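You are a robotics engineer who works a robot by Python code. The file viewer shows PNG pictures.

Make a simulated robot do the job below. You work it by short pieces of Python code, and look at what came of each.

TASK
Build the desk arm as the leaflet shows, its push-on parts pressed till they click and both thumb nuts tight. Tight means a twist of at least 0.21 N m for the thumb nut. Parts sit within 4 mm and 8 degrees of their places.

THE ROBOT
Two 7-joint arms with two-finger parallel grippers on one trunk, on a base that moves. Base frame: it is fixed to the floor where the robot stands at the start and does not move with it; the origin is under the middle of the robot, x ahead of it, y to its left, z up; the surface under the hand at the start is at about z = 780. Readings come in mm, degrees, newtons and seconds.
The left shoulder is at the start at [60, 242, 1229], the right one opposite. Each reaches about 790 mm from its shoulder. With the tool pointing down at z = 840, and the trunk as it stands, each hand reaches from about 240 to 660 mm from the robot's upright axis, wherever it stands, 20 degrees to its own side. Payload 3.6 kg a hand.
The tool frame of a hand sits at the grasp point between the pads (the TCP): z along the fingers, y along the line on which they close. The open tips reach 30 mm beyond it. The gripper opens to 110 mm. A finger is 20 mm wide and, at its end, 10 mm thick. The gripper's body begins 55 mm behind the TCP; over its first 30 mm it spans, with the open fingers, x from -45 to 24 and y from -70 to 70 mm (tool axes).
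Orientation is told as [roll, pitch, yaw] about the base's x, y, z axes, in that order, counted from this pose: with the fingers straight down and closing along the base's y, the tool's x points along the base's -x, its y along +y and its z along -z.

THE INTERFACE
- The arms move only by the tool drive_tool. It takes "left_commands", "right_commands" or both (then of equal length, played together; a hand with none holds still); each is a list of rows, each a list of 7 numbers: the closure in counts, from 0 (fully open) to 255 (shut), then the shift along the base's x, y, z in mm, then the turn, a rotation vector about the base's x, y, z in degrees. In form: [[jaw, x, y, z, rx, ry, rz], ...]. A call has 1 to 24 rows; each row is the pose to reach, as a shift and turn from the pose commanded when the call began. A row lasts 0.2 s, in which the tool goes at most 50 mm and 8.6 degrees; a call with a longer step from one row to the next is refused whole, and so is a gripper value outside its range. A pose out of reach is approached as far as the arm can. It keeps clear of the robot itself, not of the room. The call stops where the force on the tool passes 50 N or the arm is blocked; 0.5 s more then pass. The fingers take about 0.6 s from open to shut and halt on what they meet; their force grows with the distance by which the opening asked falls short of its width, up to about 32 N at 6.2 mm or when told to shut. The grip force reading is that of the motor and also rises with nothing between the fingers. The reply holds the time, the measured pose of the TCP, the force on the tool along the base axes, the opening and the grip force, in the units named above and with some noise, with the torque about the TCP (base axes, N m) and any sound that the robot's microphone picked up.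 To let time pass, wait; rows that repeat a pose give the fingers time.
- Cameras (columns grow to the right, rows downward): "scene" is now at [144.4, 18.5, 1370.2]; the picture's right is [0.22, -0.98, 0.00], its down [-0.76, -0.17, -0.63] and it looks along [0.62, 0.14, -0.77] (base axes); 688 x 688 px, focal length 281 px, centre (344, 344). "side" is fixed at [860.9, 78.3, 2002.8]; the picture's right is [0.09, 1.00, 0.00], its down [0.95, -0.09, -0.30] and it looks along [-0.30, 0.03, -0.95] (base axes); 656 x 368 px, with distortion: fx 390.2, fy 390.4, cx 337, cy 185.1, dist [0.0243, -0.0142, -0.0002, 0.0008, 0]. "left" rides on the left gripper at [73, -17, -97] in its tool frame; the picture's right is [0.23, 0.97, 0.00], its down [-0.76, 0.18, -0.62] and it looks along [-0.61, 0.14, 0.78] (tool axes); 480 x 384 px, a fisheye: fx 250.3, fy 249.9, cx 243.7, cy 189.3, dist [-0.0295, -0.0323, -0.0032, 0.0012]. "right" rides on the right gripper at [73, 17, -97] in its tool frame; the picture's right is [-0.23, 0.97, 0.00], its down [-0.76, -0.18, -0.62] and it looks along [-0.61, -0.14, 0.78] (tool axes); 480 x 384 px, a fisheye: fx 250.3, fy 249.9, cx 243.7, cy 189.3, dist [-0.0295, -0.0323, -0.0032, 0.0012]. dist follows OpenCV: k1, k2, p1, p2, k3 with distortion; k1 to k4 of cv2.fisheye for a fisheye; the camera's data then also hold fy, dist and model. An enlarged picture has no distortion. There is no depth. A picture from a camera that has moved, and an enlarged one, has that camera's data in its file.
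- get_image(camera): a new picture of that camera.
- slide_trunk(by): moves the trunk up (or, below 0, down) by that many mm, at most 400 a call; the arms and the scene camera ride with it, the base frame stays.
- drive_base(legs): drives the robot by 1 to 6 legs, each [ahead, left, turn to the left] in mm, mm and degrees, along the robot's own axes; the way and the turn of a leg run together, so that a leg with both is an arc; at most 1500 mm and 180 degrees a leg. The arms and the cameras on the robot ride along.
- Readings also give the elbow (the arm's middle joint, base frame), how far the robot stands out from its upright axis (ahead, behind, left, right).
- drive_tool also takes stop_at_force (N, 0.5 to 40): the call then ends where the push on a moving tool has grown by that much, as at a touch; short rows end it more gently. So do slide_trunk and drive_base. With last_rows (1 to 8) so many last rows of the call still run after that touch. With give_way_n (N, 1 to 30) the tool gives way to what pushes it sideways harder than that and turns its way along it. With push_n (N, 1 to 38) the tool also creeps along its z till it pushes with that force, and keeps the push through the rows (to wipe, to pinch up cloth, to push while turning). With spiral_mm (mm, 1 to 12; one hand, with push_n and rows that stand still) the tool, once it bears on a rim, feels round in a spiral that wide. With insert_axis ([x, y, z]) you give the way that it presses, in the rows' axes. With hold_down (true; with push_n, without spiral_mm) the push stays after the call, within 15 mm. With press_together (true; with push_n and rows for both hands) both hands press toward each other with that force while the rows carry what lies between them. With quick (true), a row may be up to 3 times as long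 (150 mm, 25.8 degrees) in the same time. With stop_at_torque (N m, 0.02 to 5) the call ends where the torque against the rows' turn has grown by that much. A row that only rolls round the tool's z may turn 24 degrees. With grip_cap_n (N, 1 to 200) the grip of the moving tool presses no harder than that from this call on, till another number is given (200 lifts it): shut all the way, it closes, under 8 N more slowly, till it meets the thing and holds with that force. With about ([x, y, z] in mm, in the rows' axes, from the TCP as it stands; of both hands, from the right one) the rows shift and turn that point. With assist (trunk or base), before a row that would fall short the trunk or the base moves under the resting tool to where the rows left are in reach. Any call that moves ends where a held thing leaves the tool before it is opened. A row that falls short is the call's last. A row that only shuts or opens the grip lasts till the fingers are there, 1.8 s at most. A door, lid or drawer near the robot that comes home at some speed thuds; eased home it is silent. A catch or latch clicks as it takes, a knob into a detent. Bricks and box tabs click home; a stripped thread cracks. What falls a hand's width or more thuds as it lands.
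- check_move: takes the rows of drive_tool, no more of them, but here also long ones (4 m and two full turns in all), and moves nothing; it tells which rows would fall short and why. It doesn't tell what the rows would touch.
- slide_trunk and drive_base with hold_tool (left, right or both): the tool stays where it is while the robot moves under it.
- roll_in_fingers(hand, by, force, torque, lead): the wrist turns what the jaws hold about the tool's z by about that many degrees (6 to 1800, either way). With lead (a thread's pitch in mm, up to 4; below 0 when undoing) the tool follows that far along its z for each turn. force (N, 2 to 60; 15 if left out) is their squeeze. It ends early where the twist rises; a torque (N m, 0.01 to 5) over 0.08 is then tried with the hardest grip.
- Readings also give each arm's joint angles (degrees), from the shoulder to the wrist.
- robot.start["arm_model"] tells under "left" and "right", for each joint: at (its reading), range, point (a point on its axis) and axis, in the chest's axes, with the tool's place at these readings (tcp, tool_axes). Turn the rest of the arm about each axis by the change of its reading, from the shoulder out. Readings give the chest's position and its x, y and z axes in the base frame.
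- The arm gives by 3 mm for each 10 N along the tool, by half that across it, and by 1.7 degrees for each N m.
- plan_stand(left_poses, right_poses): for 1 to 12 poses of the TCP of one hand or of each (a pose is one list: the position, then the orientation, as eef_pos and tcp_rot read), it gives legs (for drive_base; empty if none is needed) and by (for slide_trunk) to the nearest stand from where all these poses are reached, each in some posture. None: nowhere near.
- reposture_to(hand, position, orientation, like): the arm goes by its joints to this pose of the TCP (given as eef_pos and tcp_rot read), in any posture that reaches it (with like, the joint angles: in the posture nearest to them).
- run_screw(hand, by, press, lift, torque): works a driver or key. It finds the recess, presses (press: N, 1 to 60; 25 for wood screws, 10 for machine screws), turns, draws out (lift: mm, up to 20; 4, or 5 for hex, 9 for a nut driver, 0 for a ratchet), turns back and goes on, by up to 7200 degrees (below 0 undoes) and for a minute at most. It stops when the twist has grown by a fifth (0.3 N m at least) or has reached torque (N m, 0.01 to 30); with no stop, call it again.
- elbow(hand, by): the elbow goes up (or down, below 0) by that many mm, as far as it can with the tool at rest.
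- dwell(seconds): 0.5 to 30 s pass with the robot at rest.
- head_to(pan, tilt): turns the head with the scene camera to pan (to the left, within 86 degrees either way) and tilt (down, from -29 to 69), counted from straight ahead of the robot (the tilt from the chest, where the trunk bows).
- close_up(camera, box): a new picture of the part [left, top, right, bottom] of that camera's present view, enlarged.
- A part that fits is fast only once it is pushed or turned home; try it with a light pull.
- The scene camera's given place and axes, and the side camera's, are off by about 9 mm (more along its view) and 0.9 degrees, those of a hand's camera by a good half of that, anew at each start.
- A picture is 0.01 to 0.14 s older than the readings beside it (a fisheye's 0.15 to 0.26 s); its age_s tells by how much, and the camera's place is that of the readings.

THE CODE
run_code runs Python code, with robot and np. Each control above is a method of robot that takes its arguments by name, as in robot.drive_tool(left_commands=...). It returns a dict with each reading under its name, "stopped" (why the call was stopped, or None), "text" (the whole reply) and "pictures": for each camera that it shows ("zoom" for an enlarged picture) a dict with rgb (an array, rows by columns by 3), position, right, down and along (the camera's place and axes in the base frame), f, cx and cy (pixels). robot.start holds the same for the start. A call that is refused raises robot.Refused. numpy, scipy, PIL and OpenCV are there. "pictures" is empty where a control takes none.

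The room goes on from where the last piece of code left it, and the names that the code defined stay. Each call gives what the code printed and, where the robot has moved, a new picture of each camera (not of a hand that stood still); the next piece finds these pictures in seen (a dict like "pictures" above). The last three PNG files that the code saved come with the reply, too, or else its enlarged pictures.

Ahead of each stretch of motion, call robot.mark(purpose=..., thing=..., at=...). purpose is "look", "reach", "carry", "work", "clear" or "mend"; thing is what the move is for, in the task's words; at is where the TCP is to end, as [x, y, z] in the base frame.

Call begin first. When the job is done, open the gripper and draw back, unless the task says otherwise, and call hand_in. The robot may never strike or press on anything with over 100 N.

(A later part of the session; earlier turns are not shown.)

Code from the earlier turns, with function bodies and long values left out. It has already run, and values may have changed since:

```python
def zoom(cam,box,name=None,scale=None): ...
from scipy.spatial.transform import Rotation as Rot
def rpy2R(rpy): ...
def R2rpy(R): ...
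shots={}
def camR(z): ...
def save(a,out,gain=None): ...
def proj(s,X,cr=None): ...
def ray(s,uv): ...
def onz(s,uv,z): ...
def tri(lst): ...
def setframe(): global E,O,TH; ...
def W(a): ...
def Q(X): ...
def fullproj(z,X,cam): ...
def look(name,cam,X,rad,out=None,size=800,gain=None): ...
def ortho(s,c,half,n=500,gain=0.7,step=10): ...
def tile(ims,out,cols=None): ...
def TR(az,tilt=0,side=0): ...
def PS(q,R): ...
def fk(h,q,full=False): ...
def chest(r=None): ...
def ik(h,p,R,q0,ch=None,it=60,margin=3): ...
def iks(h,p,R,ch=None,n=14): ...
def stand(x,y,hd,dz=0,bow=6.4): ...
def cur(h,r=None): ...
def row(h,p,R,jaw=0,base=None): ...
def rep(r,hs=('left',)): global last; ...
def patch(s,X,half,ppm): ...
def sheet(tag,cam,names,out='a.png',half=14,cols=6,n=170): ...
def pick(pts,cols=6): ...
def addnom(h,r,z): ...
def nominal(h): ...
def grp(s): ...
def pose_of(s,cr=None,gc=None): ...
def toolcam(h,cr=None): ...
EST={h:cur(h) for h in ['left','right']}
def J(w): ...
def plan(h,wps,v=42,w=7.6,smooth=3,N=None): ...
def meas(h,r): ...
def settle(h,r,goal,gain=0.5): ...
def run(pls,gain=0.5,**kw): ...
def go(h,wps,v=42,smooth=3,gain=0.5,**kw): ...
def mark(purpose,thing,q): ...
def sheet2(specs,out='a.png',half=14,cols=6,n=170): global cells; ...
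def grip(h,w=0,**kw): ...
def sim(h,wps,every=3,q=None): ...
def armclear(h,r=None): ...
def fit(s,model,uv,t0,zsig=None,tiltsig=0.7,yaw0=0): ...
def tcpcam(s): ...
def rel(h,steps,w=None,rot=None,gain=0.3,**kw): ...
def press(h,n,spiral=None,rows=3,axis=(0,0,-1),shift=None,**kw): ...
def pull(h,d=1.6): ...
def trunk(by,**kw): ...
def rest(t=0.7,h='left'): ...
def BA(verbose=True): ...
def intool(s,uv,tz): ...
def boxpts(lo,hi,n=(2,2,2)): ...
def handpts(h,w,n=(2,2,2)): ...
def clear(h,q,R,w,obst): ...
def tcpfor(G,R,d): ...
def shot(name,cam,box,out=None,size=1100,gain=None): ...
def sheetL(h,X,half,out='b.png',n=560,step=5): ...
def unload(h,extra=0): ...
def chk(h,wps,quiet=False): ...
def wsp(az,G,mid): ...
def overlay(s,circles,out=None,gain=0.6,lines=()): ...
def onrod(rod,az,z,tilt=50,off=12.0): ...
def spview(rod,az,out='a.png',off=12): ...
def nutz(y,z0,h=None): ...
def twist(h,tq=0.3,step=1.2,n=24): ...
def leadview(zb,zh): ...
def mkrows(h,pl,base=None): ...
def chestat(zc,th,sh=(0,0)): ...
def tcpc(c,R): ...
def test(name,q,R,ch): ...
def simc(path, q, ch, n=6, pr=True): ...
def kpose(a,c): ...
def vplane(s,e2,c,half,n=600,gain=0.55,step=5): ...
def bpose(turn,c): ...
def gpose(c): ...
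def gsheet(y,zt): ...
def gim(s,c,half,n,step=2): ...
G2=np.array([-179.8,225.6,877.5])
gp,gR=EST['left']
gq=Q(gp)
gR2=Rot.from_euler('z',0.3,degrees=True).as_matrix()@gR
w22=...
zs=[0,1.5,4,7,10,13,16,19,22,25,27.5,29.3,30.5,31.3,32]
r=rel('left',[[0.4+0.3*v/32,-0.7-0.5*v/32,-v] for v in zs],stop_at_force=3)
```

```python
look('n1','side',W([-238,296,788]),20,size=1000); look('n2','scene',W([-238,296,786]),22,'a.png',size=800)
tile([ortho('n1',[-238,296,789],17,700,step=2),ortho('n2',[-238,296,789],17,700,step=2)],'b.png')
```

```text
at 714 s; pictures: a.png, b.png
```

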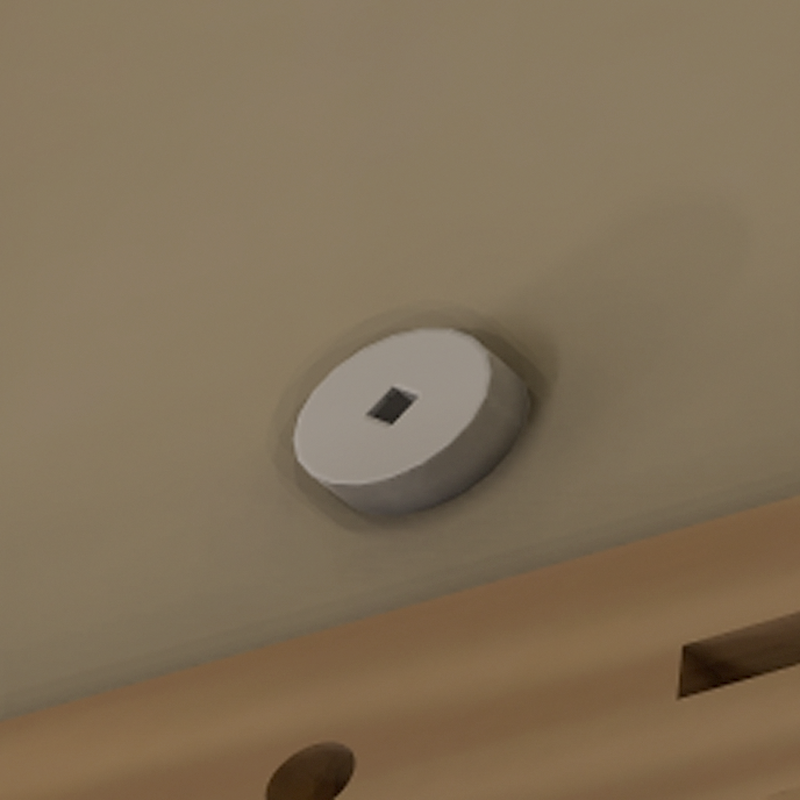

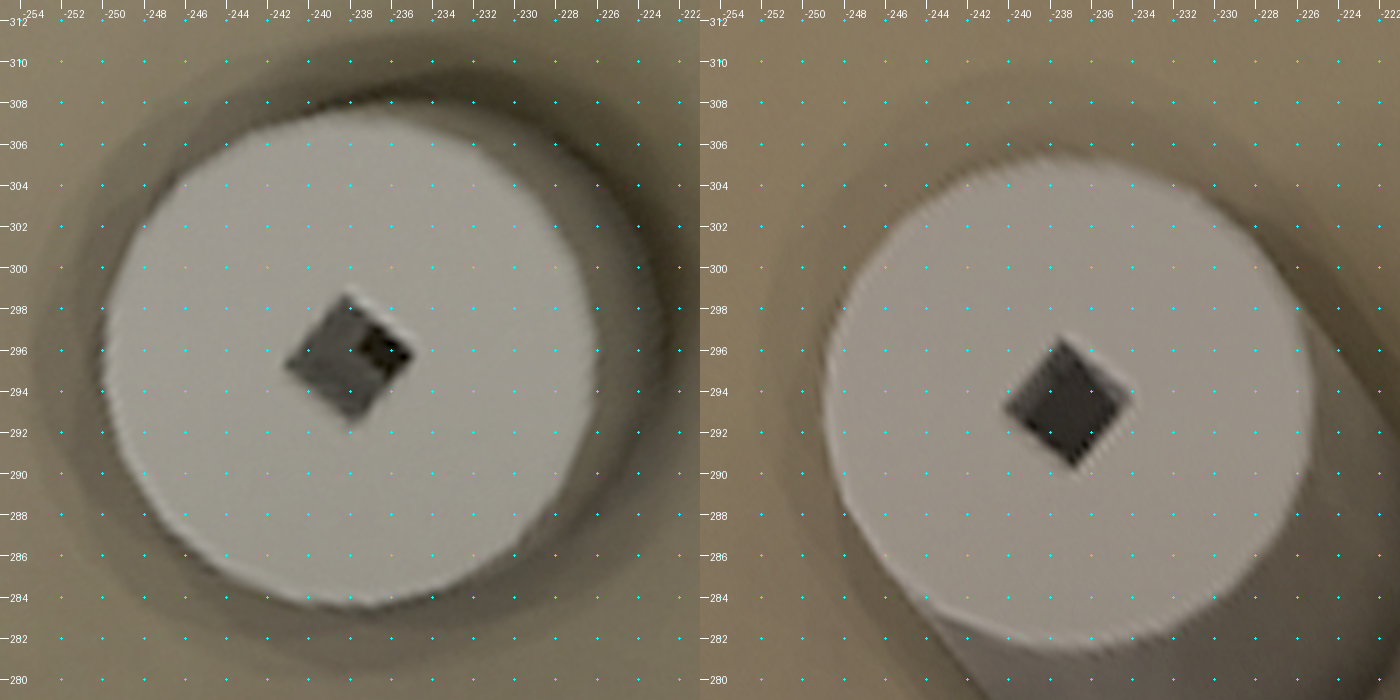

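```python
N1=np.array([-238.3,295.2,811.6])
p0=Q(EST['left'][0])
w23=[(p0+[0,0,32],TR(-90),38,20),([275,0,1068],TR(-86),40),([150,130,1045],TR(-72),42),([-100,250,930],TR(-50),44),(N1+[5,-3,50],TR(-41),44),(N1+[0,0,28],TR(-41),44,14)]
ok=chk('left',w23+[(N1,TR(-41),38)]); q=sim('left',w23+[(N1,TR(-41),38)],4)
if ok:
    mark('clear','green finger',p0+[0,0,32]); grip('left',36)
    mark('reach','white pinion',N1)
    go('left',w23); rest(0.7)
    look('held','left',W([-238,295,788]),25,size=800); print('tcp',Q(tcpcam('held')[0]).round(1))
    look('s1','scene',W([305,0,990]),55,'a.png',size=1000); look('sv','scene',W([311,0,1005]),16,size=700); look('sv2','side',W([311,0,1005]),16,size=900)
    tile([ortho('held',[-238,295,787.5],17,500,step=2),ortho('sv',[311,0,1009],10,500,step=2),ortho('sv2',[311,0,1009],10,500,step=2)],'b.png')
```

```text
left 23 rows: every row is in reach
0 [ 305.  -29. 1018.] [  94.   14. -103.  106. -121.   92.  -82.] e0.000 [  58.  108. 1274.]
4 [ 243.   33. 1062.] [ 100.   29. -102.  113. -118.   95.  -85.] e0.000 [ -24.  131. 1305.]
8 [ 127.  139. 1034.] [  99.   53. -108.  114. -120.   91.  -94.] e0.000 [-153.  123. 1293.]
12 [ -7. 205. 973.] [  94.   71. -112.  106. -120.   81. -103.] e0.000 [-244.   81. 1271.]
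16 [-143.  263.  908.] [  84.   77. -114.   84. -107.   66. -116.] e0.000 [-273.   58. 1256.]
20 [-237.  294.  837.] [  68.   69. -112.   53.  -80.   56. -137.] e0.000 [-244.   72. 1212.]
22 [-238.  295.  812.] [  62.   64. -110.   45.  -74.   54. -142.] e0.000 [-227.   76. 1190.]
   err [ 0.  -0.5 -0.4] [-0.   0.1  0. ]
left Q [ 305.   -29.4 1011. ] az -89.6 z [ 0. -0. -1.] F [ 0.6 -0.3 -0.4] T [ 0.01 -0.04 -0.01] w 35.7 g 0.1 j [  93   13 -104  105 -122   91  -82]
  >> None | left joints allow a turn about the tool's z of: [90.0, -280.0]
   err [-0.1  0.9 -1.1] [-0.4  0.3 -0.2]
left Q [-238.4  296.1  838.5] az -41.2 z [-0.01 -0.01 -1.  ] F [ 0.9  0.3 -0.7] T [ 0.02 -0.01 -0.03] w 44.2 g 0.0 j [  66   70 -109   53  -84   58 -137]
  >> None | left joints allow a turn about the tool's z of: [30.0, -310.0]
   err [ 0.4 -0.9  0.2] [-0.1  0.2 -0. ]
left Q [-238.   294.8  839.2] az -41.1 z [-0.01 -0.01 -1.  ] F [-0.4 -0.   0.6] T [ 0.    0.   -0.02] w 44.2 g 0.0 j [  66   70 -109   54  -84   57 -137]
tcp [-238.1  295.1  839.1]
at 720 s; pictures: scene, left, side, a.png, b.png
```

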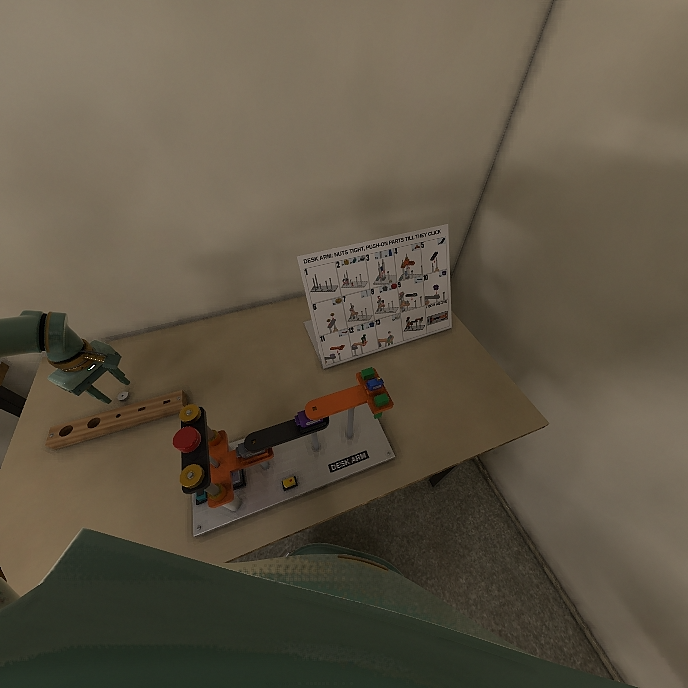

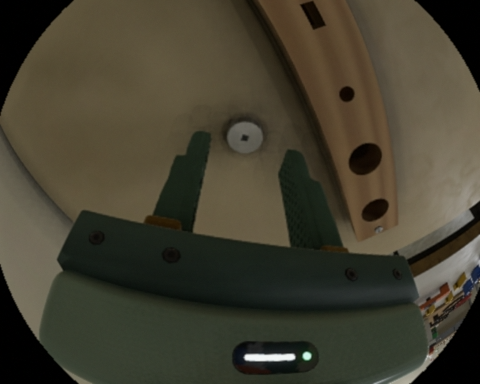

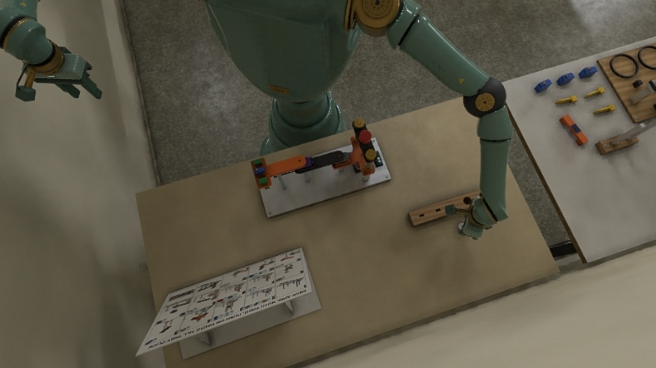

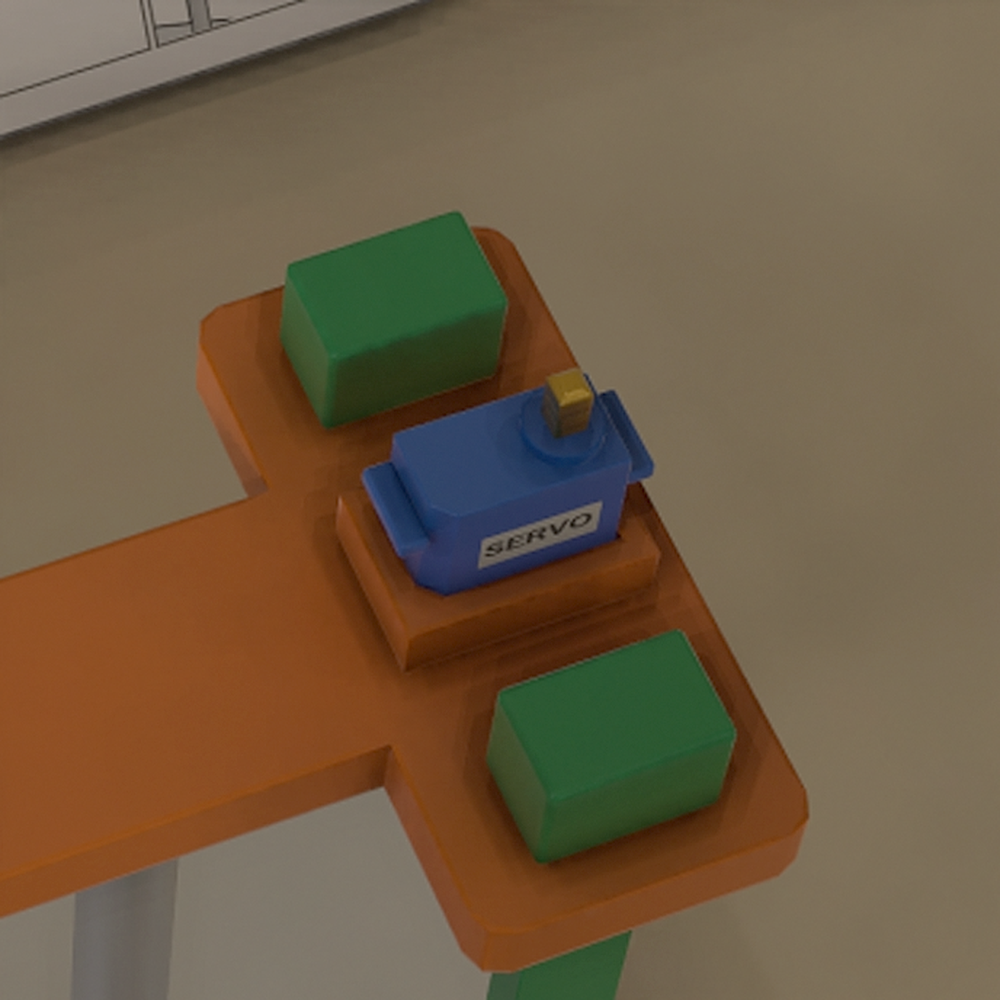

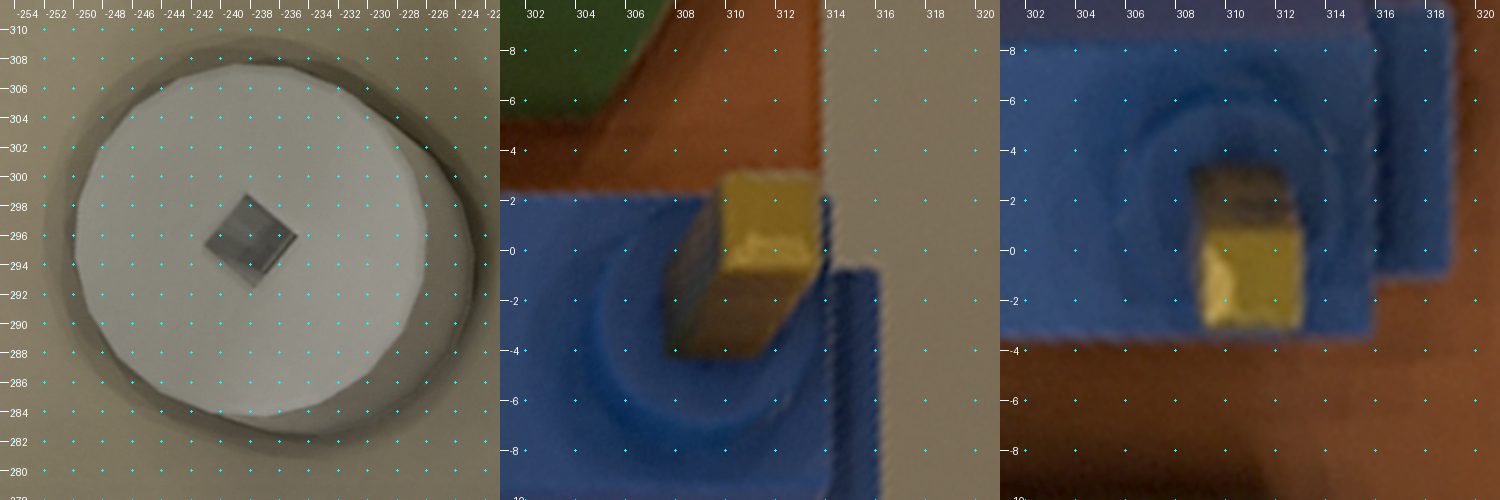

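```python
N1=np.array([-239.0,295.5,812.0])
go('left',[(N1+[0,0,9],TR(-40.3),38,14),(N1,TR(-40.3),34,6)]); r=grip('left',0)
look('held','left',W([-239,295.5,788]),20,'a.png',size=800); print('tcp',Q(tcpcam('held')[0]).round(1)); np_,nR=EST['left']
tile([ortho('held',[-239,295.5,787.5],15,750,step=2)],'b.png')
```

```text
err [-0.8  1.1  0.9] [ 0.1 -0.2  0.1]
left Q [-239.8  296.6  812.9] az -40.2 z [ 0.  0. -1.] F [-0.5  0.  -0.1] T [0. 0. 0.] w 34.3 g 0.0 j [  60   65 -106   46  -77   55 -140]
  >> None | left joints allow a turn about the tool's z of: [30.0, -320.0]
   err [-0.3 -0.   0.4] [ 0.  -0.1  0. ]
left Q [-239.8  296.   812.9] az -40.2 z [ 0.  0. -1.] F [-0.1  0.2  1. ] T [-0.05 -0.05 -0.02] w 22.8 g 31.5 j [  60   65 -106   46  -78   55 -140]
  >> None | left joints allow a turn about the tool's z of: [30.0, -320.0]
tcp [-239.5  296.   812.6]
at 722 s; pictures: scene, left, side, a.png, b.png
```

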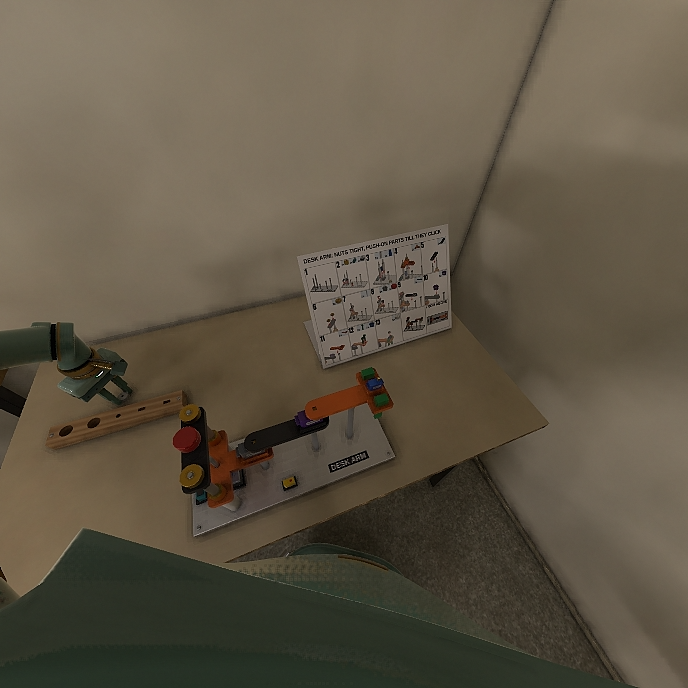

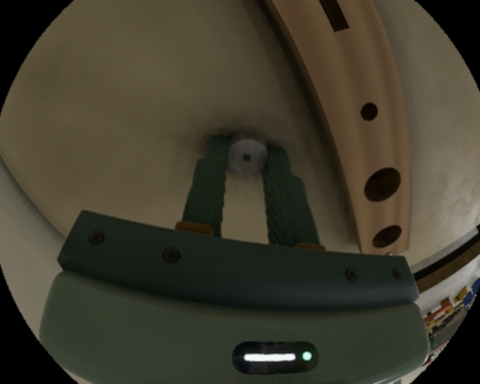

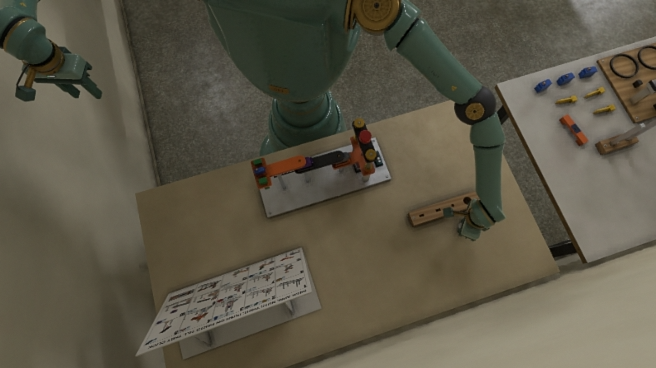

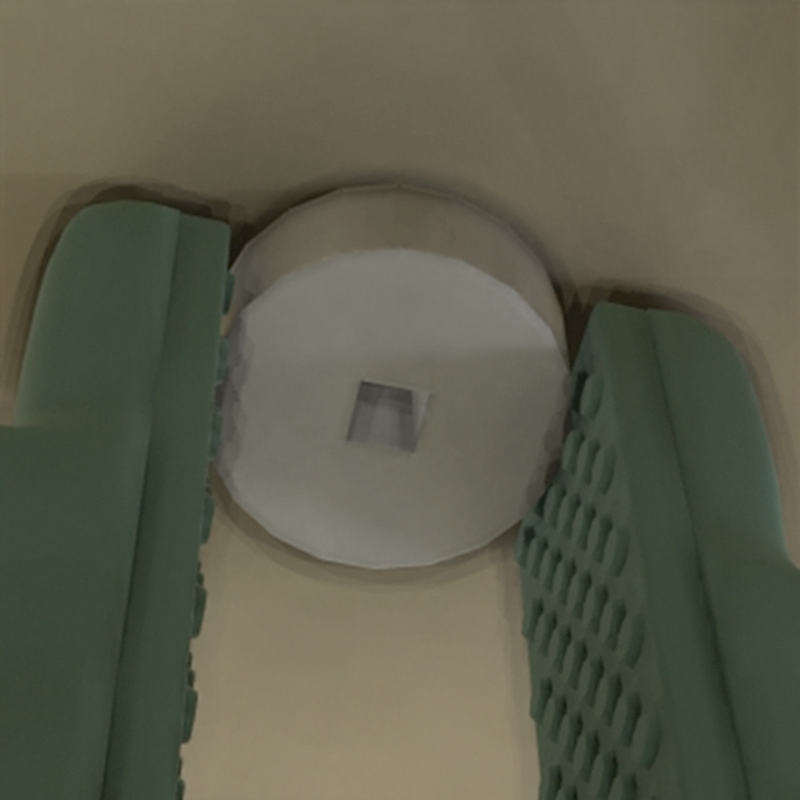

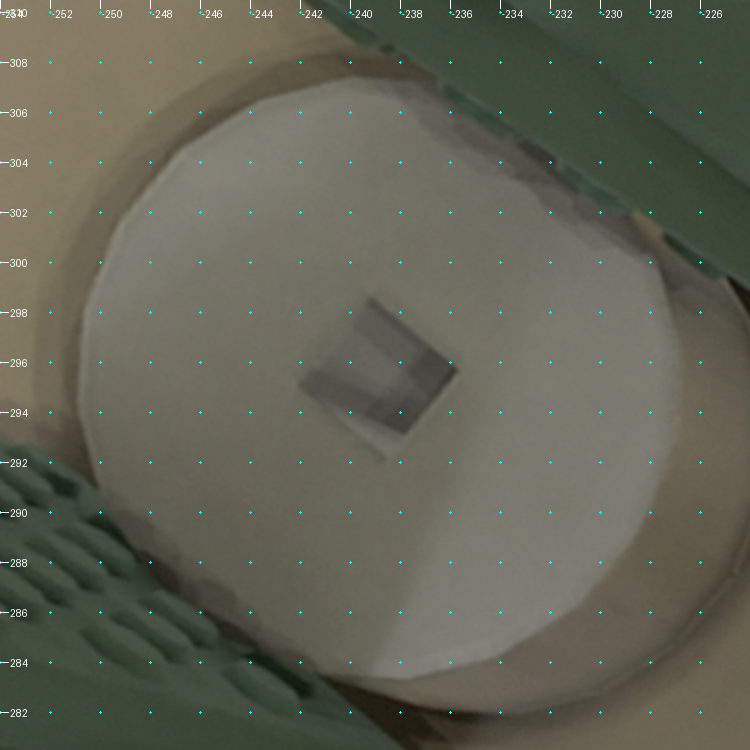

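```python
ng=nR.T@(W([-238.9,295.4,779.5])-np_); print(ng)
def npose(turn,c):
    R=Rot.from_euler('z',turn,degrees=True).as_matrix()@nR
    return Q(W(c)-R@ng),R
w24=[([-238,293,848],nR,None,22),([-100,245,950],TR(-52)),([150,130,1060],TR(-74)),npose(-49.7,[300,8,1050]),npose(-49.7,[310.9,-0.1,1045])+(None,20),npose(-49.7,[310.9,-0.1,1030])+(None,8)]
if chk('left',w24+[npose(-49.7,[310.9,-0.1,1003])]):
    mark('carry','white pinion',npose(-49.7,[310.9,-0.1,1004])[0])
    go('left',w24); rest(0.9)
    nq=Q(EST['left'][0]+EST['left'][1]@ng); print('pinion bottom',nq.round(1))
    look('held','left',W([311,0,1022]),24,'a.png',size=800); look('sc','scene',W([311,0,1020]),26,'c.png',size=800)
    tile([ortho('held',[311,0,nq[2]+8],13,500,step=2),ortho('held',[311,0,1011.5],13,500,step=2),ortho('held',[311,0,1002],13,500,step=2)],'b.png')
```

```text
[ 0.84  0.15 33.09]
left 23 rows: every row is in reach
   err [ 1.4 -0.8  0.5] [-0.   0.1  0.2]
left Q [ 312.4   -0.  1063.6] az -89.7 z [ 0. -0. -1.] F [ 1.3 -0.6  0.5] T [-0.02  0.02  0.  ] w 22.8 g 32.2 j [  99   15 -100  102 -116   96  -90]
  >> None | left joints allow a turn about the tool's z of: [80.0, -290.0]
   err [ 0.6 -0.4  0.4] [-0.   0.1  0.1]
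left Q [ 312.3   -0.  1063.7] az -89.7 z [ 0. -0. -1.] F [ 0.5 -0.4 -0.5] T [-0.02 -0.03  0.  ] w 22.8 g 31.9 j [  99   15 -100  102 -116   96  -90]
pinion bottom [ 311.9   -0.8 1030.5]
at 728 s; pictures: scene, left, side, a.png, c.png, b.png
```

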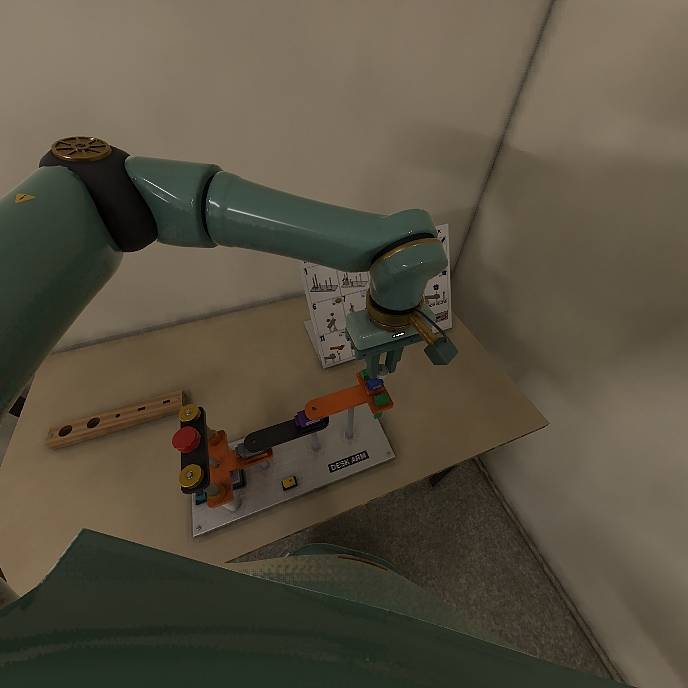

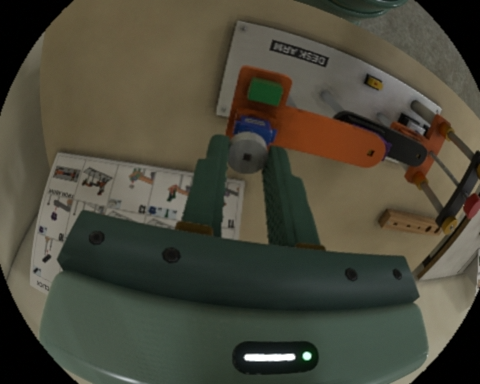

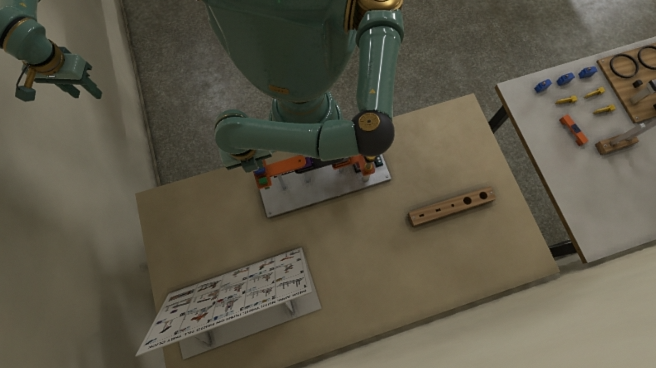

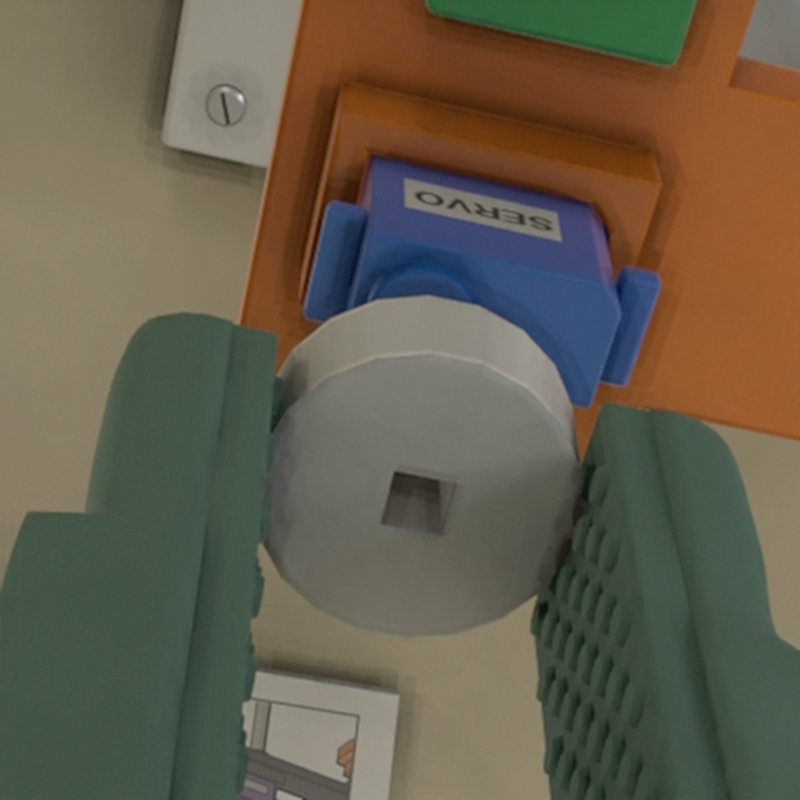

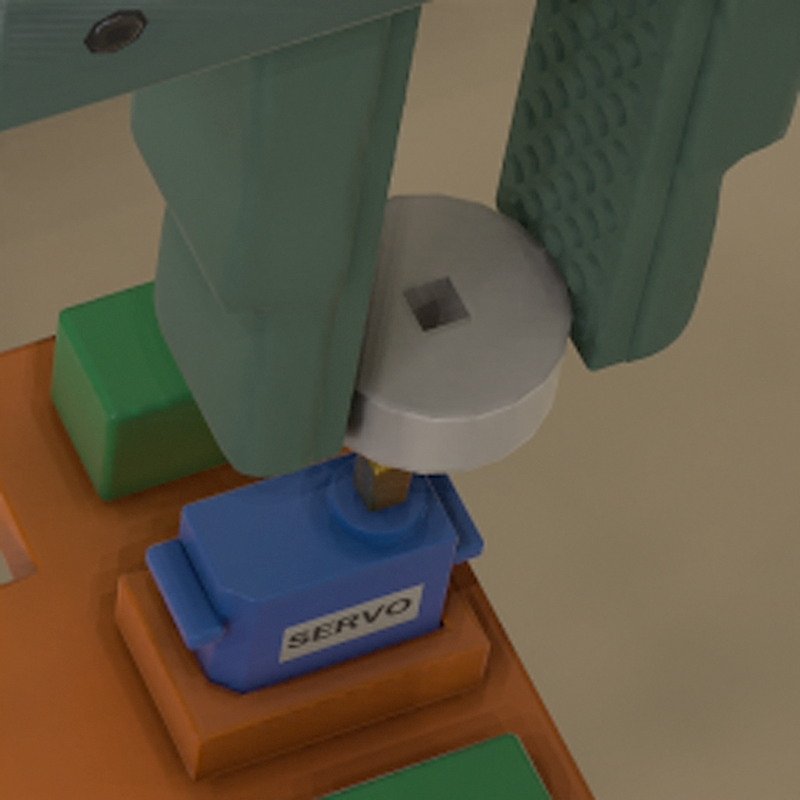

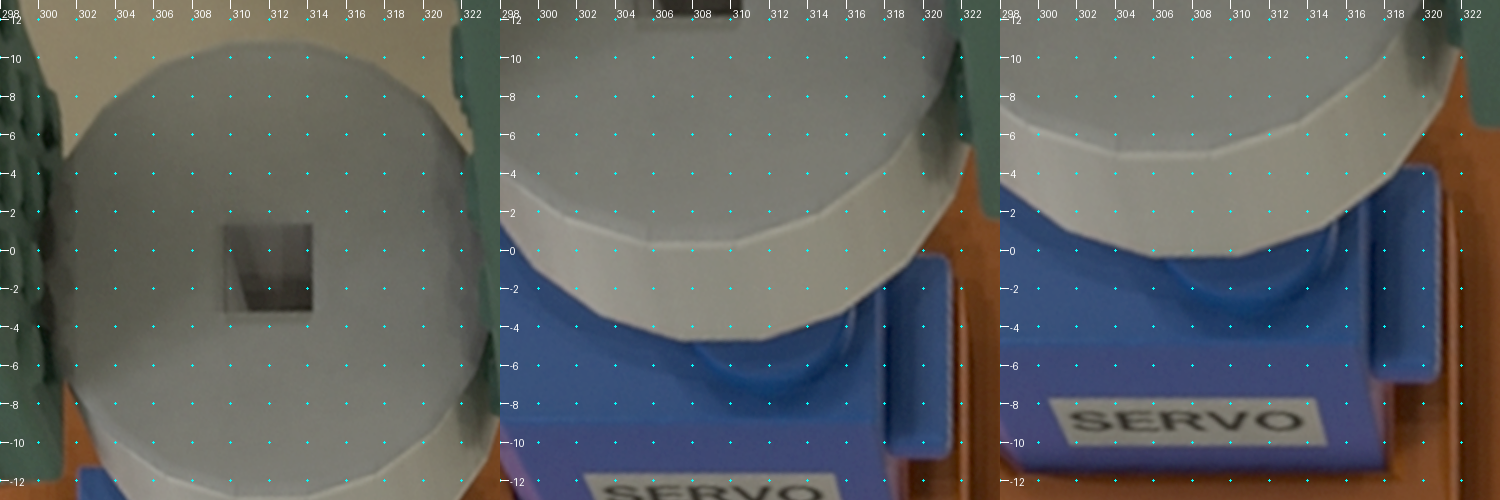

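```python
tile([ortho('sc',[311,0,nq[2]+8],10,500,step=2),ortho('sc',[311,0,1004.2],10,500,step=2),ortho('sc',[311,0,1002],14,500,step=2)],'b.png')
k1=shots['held']['img'].shape[1]/800; k2=shots['sc']['img'].shape[1]/800
print('hole',Q(tri([('held',(419*k1,500*k1)),('sc',(436.5*k2,303*k2))])).round(2))
print('label TL',Q(tri([('held',(562*k1,241*k1)),('sc',(283*k2,627*k2))])).round(2),'label BR',Q(tri([('held',(403*k1,178*k1)),('sc',(418*k2,618*k2))])).round(2))
print('top far-left corner',Q(tri([('held',(590*k1,406*k1)),('sc',(183*k2,508*k2))])).round(2))
```

```text
hole [ 312.     -1.73 1038.49]
label TL [299.44  -5.66 995.94] label BR [314.01  -5.71 989.46]
top far-left corner [ 293.77    6.08 1002.56]
at 728 s; pictures: b.png
```

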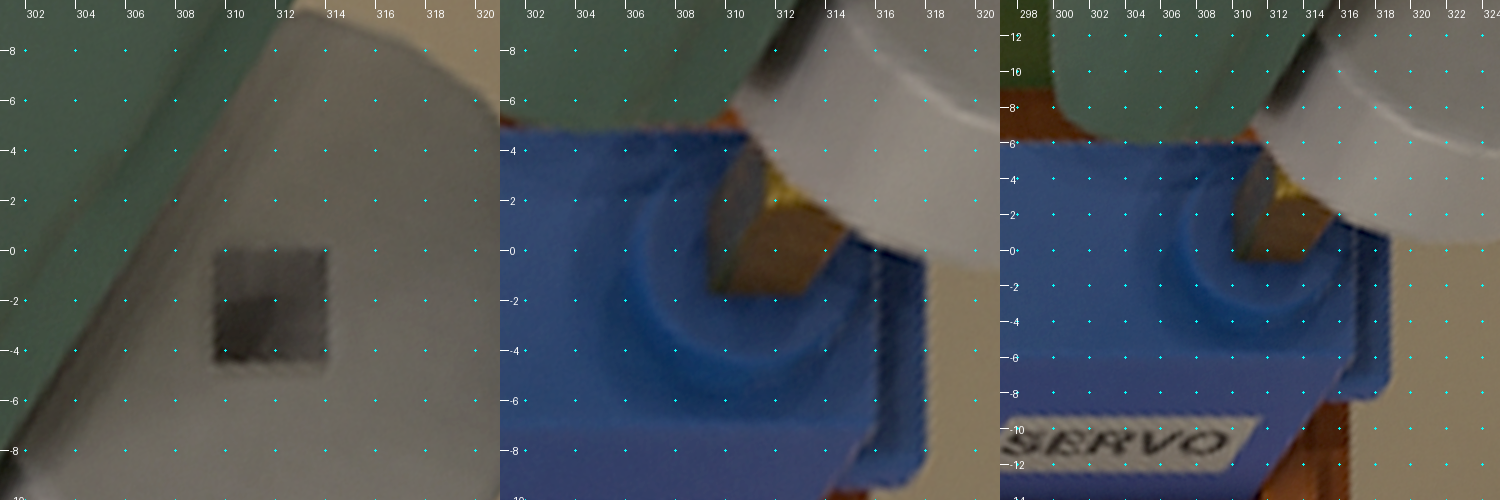

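```python
import inspect
print(Q(EST['left'][0]), Q(EST['left'][0]+EST['left'][1]@ng))
a=look('a','left',W([312,0,1018]),30,'/tmp/a.png',600)
b=look('b','scene',W([312,0,1018]),40,'/tmp/b.png',600)
```

```text
[ 312.02    0.14 1063.56] [ 311.89   -0.76 1030.47]
at 728 s; pictures: a.png, b.png
```

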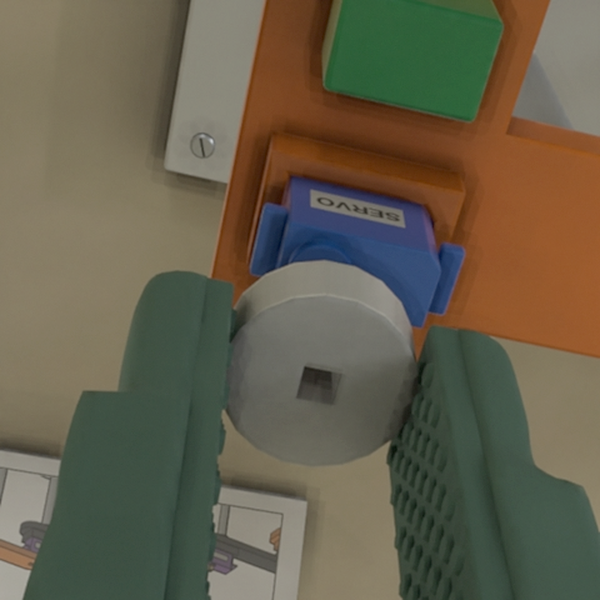

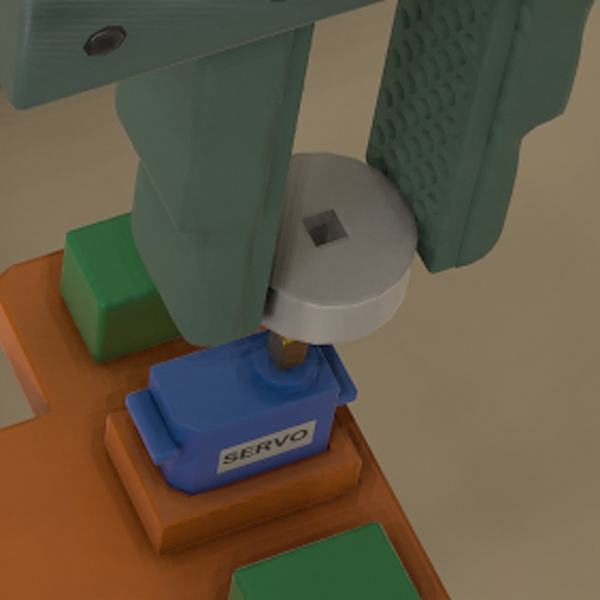

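```python
mark('carry','white pinion',[311.5,2.1,1048])
r=rel('left',[[-0.25,1.0,-4],[-0.5,2.0,-9],[-0.5,2.0,-13],[-0.5,2.0,-15.5]],stop_at_force=5)
print(Q(EST['left'][0]), Q(EST['left'][0]+EST['left'][1]@ng))
a=look('a','left',W([312,1,1014]),22,'/tmp/a.png',700)
b=look('b','scene',W([312,1,1014]),28,'/tmp/b.png',700)
```

```text
err [-0.7  0.2 -0.5] [-0.  0.  0.]
left Q [ 310.8    2.4 1047.6] az -89.7 z [ 0. -0. -1.] F [-0.2 -1.4  0.6] T [ 0.02 -0.01  0.01] w 22.8 g 32.3 j [  98   15 -102  102 -117   94  -90]
  >> None | left joints allow a turn about the tool's z of: [80.0, -290.0]
[ 311.31    2.2  1047.92] [ 311.18    1.31 1014.84]
at 729 s; pictures: scene, left, side, a.png, b.png
```

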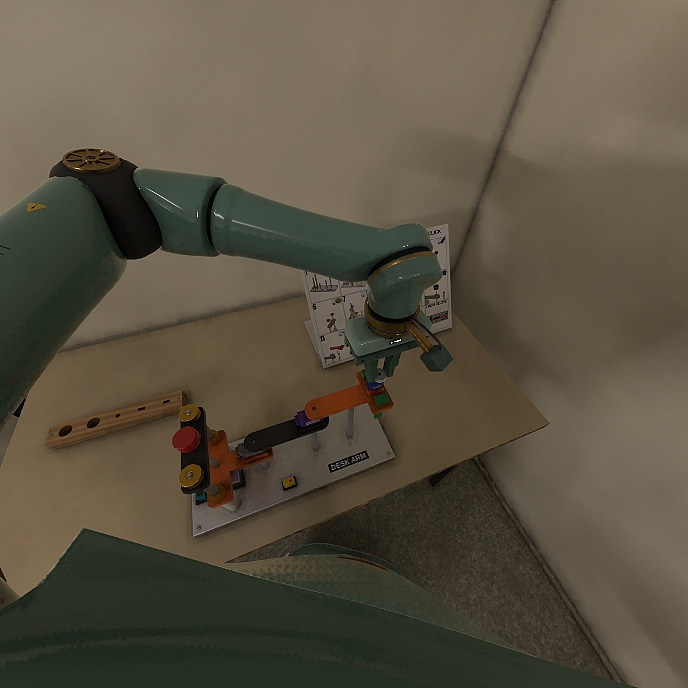

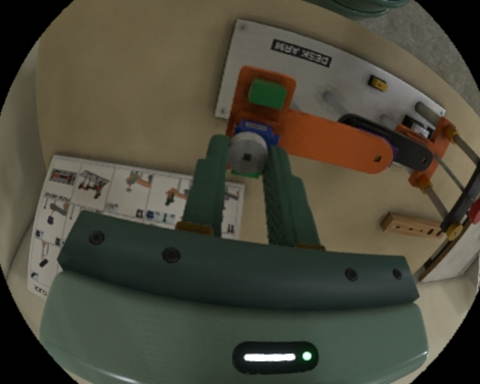

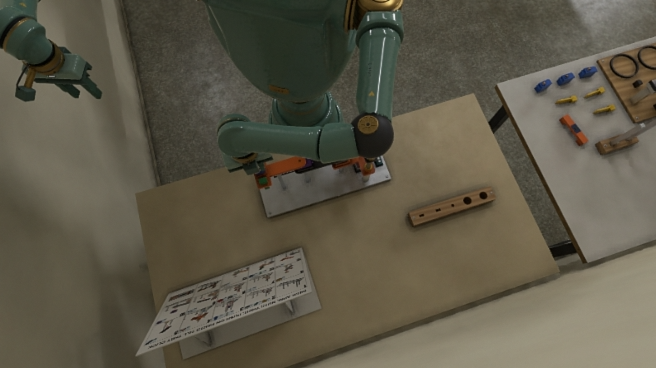

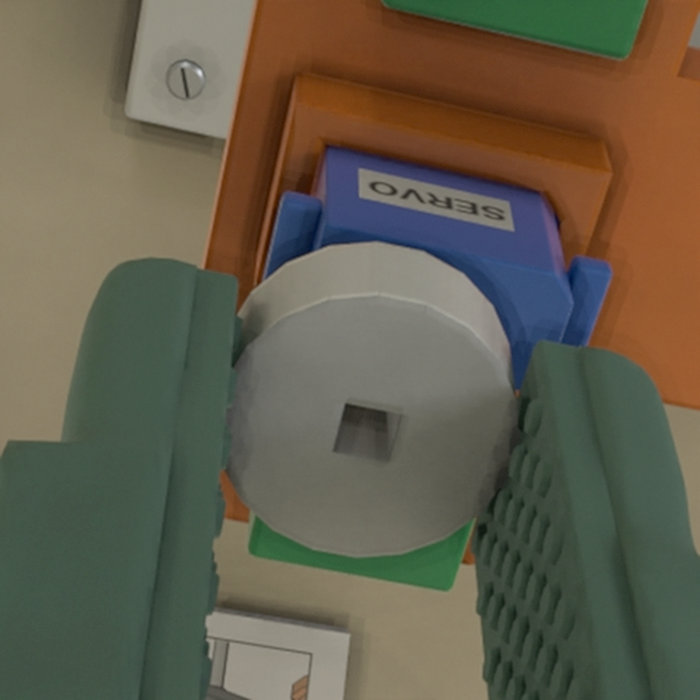

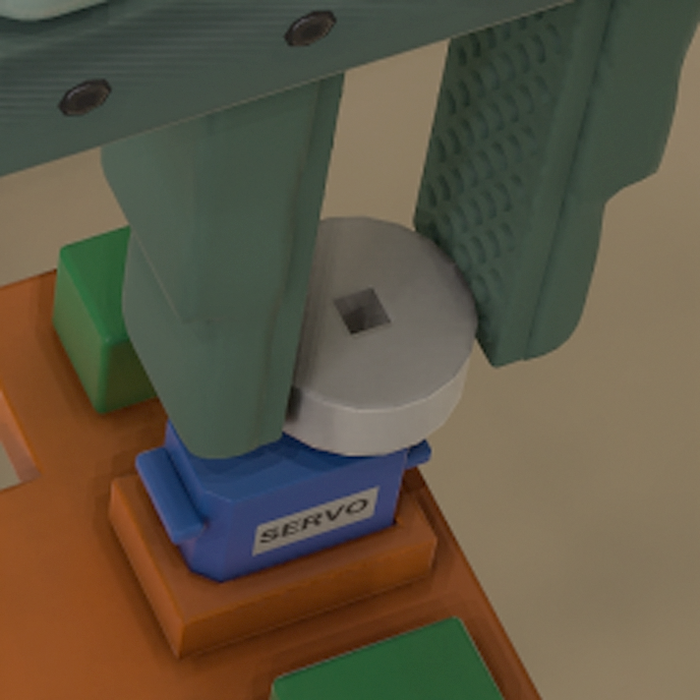

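```python
mark('work','white pinion',[311.5,2.1,1037])
r=rel('left',[[0.2,-0.1,-v] for v in (1.5,3,4.2,5.4,6.6,7.8,8.8,9.6,10.3,11,11.6,12.2)],stop_at_force=4.5)
print(r['text'])
print(Q(EST['left'][0]), Q(EST['left'][0]+EST['left'][1]@ng))
a=look('a','left',W([312,1,1010]),22,'/tmp/a.png',700)
b=look('b','scene',W([312,1,1010]),28,'/tmp/b.png',700)
```

```text
err [0.9 0.7 3.1] [-0.  0.  0.]
left Q [ 312.4    2.8 1038.8] az -89.7 z [ 0. -0. -1.] F [-0.9 -0.9  1.9] T [-0.01  0.02  0.03] w 22.8 g 32.1 j [  97   15 -102  102 -118   94  -89]
  >> stopped in row 12 (left hand): the force on the tool changed by as much as was asked; the commanded pose now lies on the row's line, as far along as the tool got | left joints allow a turn about the tool's z of: [80.0, -290.0] / heard: snap, pop / stopped in row 12 (left hand): the force on the tool changed by as much as was asked; the commanded pose now lies on the row's line, as far along as the tool got
time_s: 732.5
left_eef_pos: [495.7, -102.4, 1038.8]
left_tcp_rot: [0.0, 0.1, 12.8]
left_contact_force: [-1.1, 0.7, 1.9]
left_ft_torque: [0.02, 0.01, 0.03]
left_width: 22.8
left_grasp_force: 32.1
left_joint angles: [96.7, 15.1, -102.2, 101.5, -117.9, 93.6, -89.2]
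left_elbow: [546.3, 176.5, 1291.8]
right_eef_pos: [327.8, -462.8, 1206.4]
right_tcp_rot: [-0.1, 0.1, 172.3]
right_contact_force: [-0.1, -0.6, -0.3]
right_ft_torque: [-0.01, 0.0, 0.0]
right_width: 41.8
right_grasp_force: 0.0
right_joint angles: [95.8, 76.3, -69.4, 115.9, -134.3, 141.0, -25.5]
right_elbow: [65.2, -538.1, 1295.1]
left joints allow a turn about the tool's z of: [80.0, -290.0]
trunk travel left (down, up): [-397.0, 367.0]
robot x, y, heading: [110.0, 19.3, -19.9]
stands out: [470.0, 278.0, 353.0, 608.0]
chest position: [135.2, 11.3, 1283.8]
chest axes: [[0.9379, -0.3386, -0.0752], [0.3395, 0.9406, 0.0002], [0.0707, -0.0257, 0.9972]]
head pan, tilt: [12.5, 50.7]
heard: snap, pop
stopped in row 12 (left hand): the force on the tool changed by as much as was asked; the commanded pose now lies on the row's line, as far along as the tool got
[ 312.37    2.83 1038.8 ] [ 312.23    1.93 1005.72]
at 732 s; pictures: scene, left, side, a.png, b.png
```

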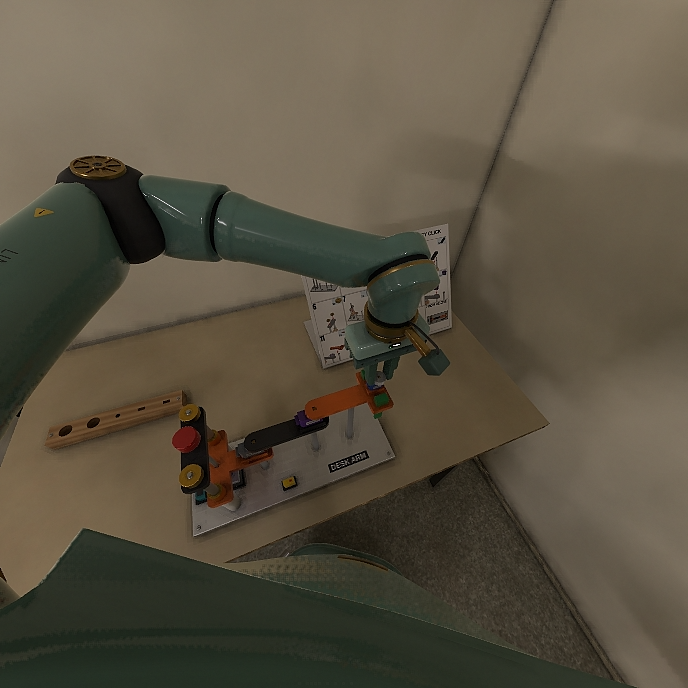

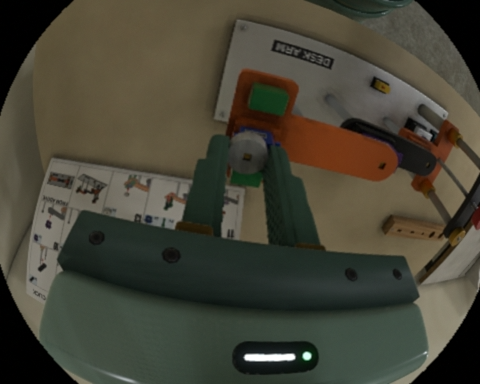

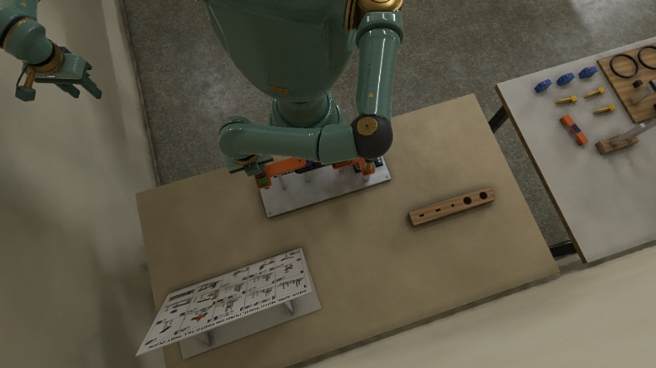

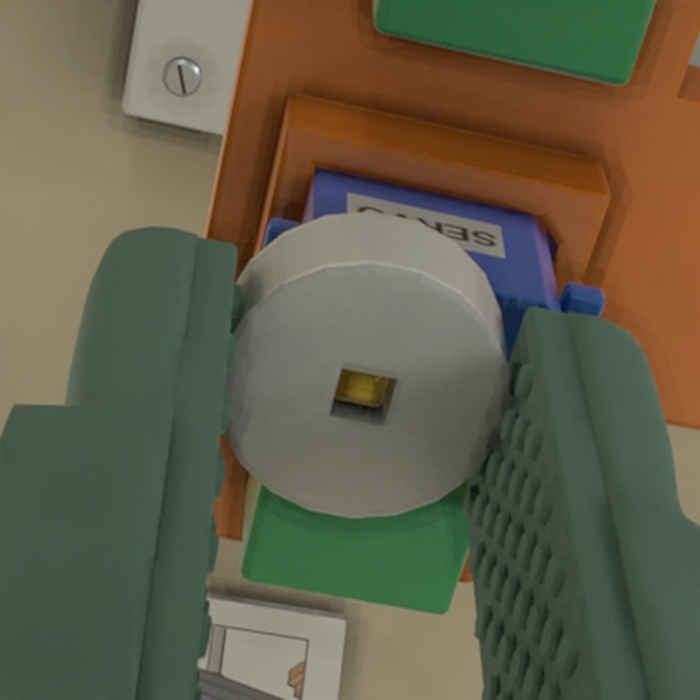

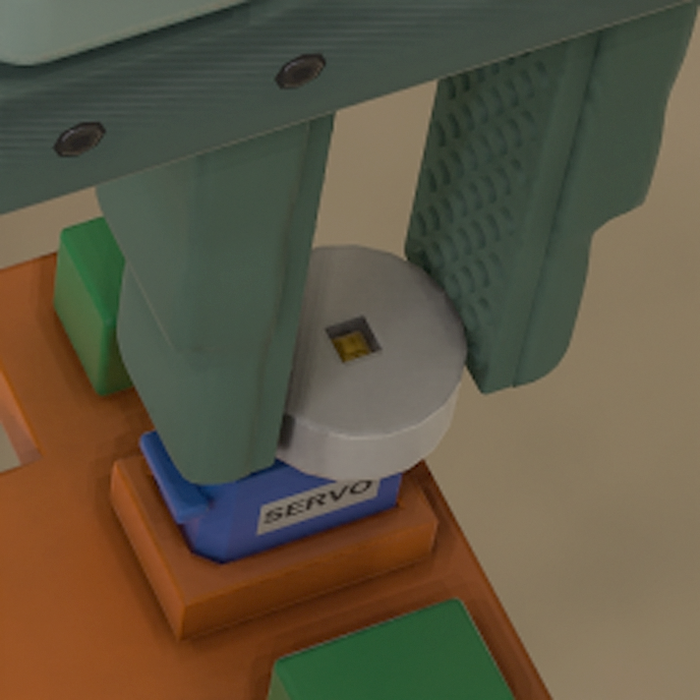

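```python
print(list(shots.keys())[-40:])
for k in list(shots.keys())[-14:]:
    s=shots[k]; print(k,{kk:(np.round(Q(v),1) if kk in('p','position') else None) for kk,v in s.items() if kk in('p','position')}, s['img'].shape)
c=look('p1','scene',W([160,0,955]),40,'/tmp/c.png',800)
d=look('p2','scene',W([65,0,925]),40,'/tmp/d.png',800)
e=look('p3','left',W([150,0,950]),70,'/tmp/e.png',800)
```

```text
['v4', 'gscene', 'gside', 'pscene', 'pside', 'sc', 'k1', 'k2', 'sd', 'hk', 's0', 's1', 'rr', 'l1', 'l2', 'lf', 'sv', 'sv2', 'p1', 'p2', 's2', 'o1', 'o2', 'b1', 'r0', 'r1', 'r2', 'r3', 'g1', 'g2', 'm1', 'm1a', 'm1h', 'm2', 'g0', 'h2', 'n1', 'n2', 'a', 'b']
r2 {'p': array([ 181.3, -198.5, 1319.1])} (700, 700, 3)
r3 {'p': array([ 181.3, -198.3, 1319.1])} (700, 700, 3)
g1 {'p': array([ 215.2,  398.5, 2002.8])} (739, 1300, 3)
g2 {'p': array([ 181.4, -198.2, 1318.4])} (900, 900, 3)
m1 {'p': array([ 161.4, -229.3, 1424.4])} (1300, 1300, 3)
m1a {'p': array([ 181. , -199.6, 1321.3])} (900, 900, 3)
m1h {'p': array([ 289. ,  100.8, 1106.1])} (1100, 1100, 3)
m2 {'p': array([ 161.4, -229.7, 1425.6])} (700, 700, 3)
g0 {'p': array([-163.6,  152.7,  974.2])} (700, 700, 3)
h2 {'p': array([ 322.1,  -99.9, 1174.6])} (800, 800, 3)
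n1 {'p': array([ 215.2,  398.5, 2002.8])} (569, 1000, 3)
n2 {'p': array([ 161.9, -229.4, 1424.4])} (800, 800, 3)
a {'p': array([ 329.4,  -69.8, 1136.1])} (700, 700, 3)
b {'p': array([ 161.8, -229.3, 1423.3])} (700, 700, 3)
at 732 s; pictures: c.png, d.png, e.png
```

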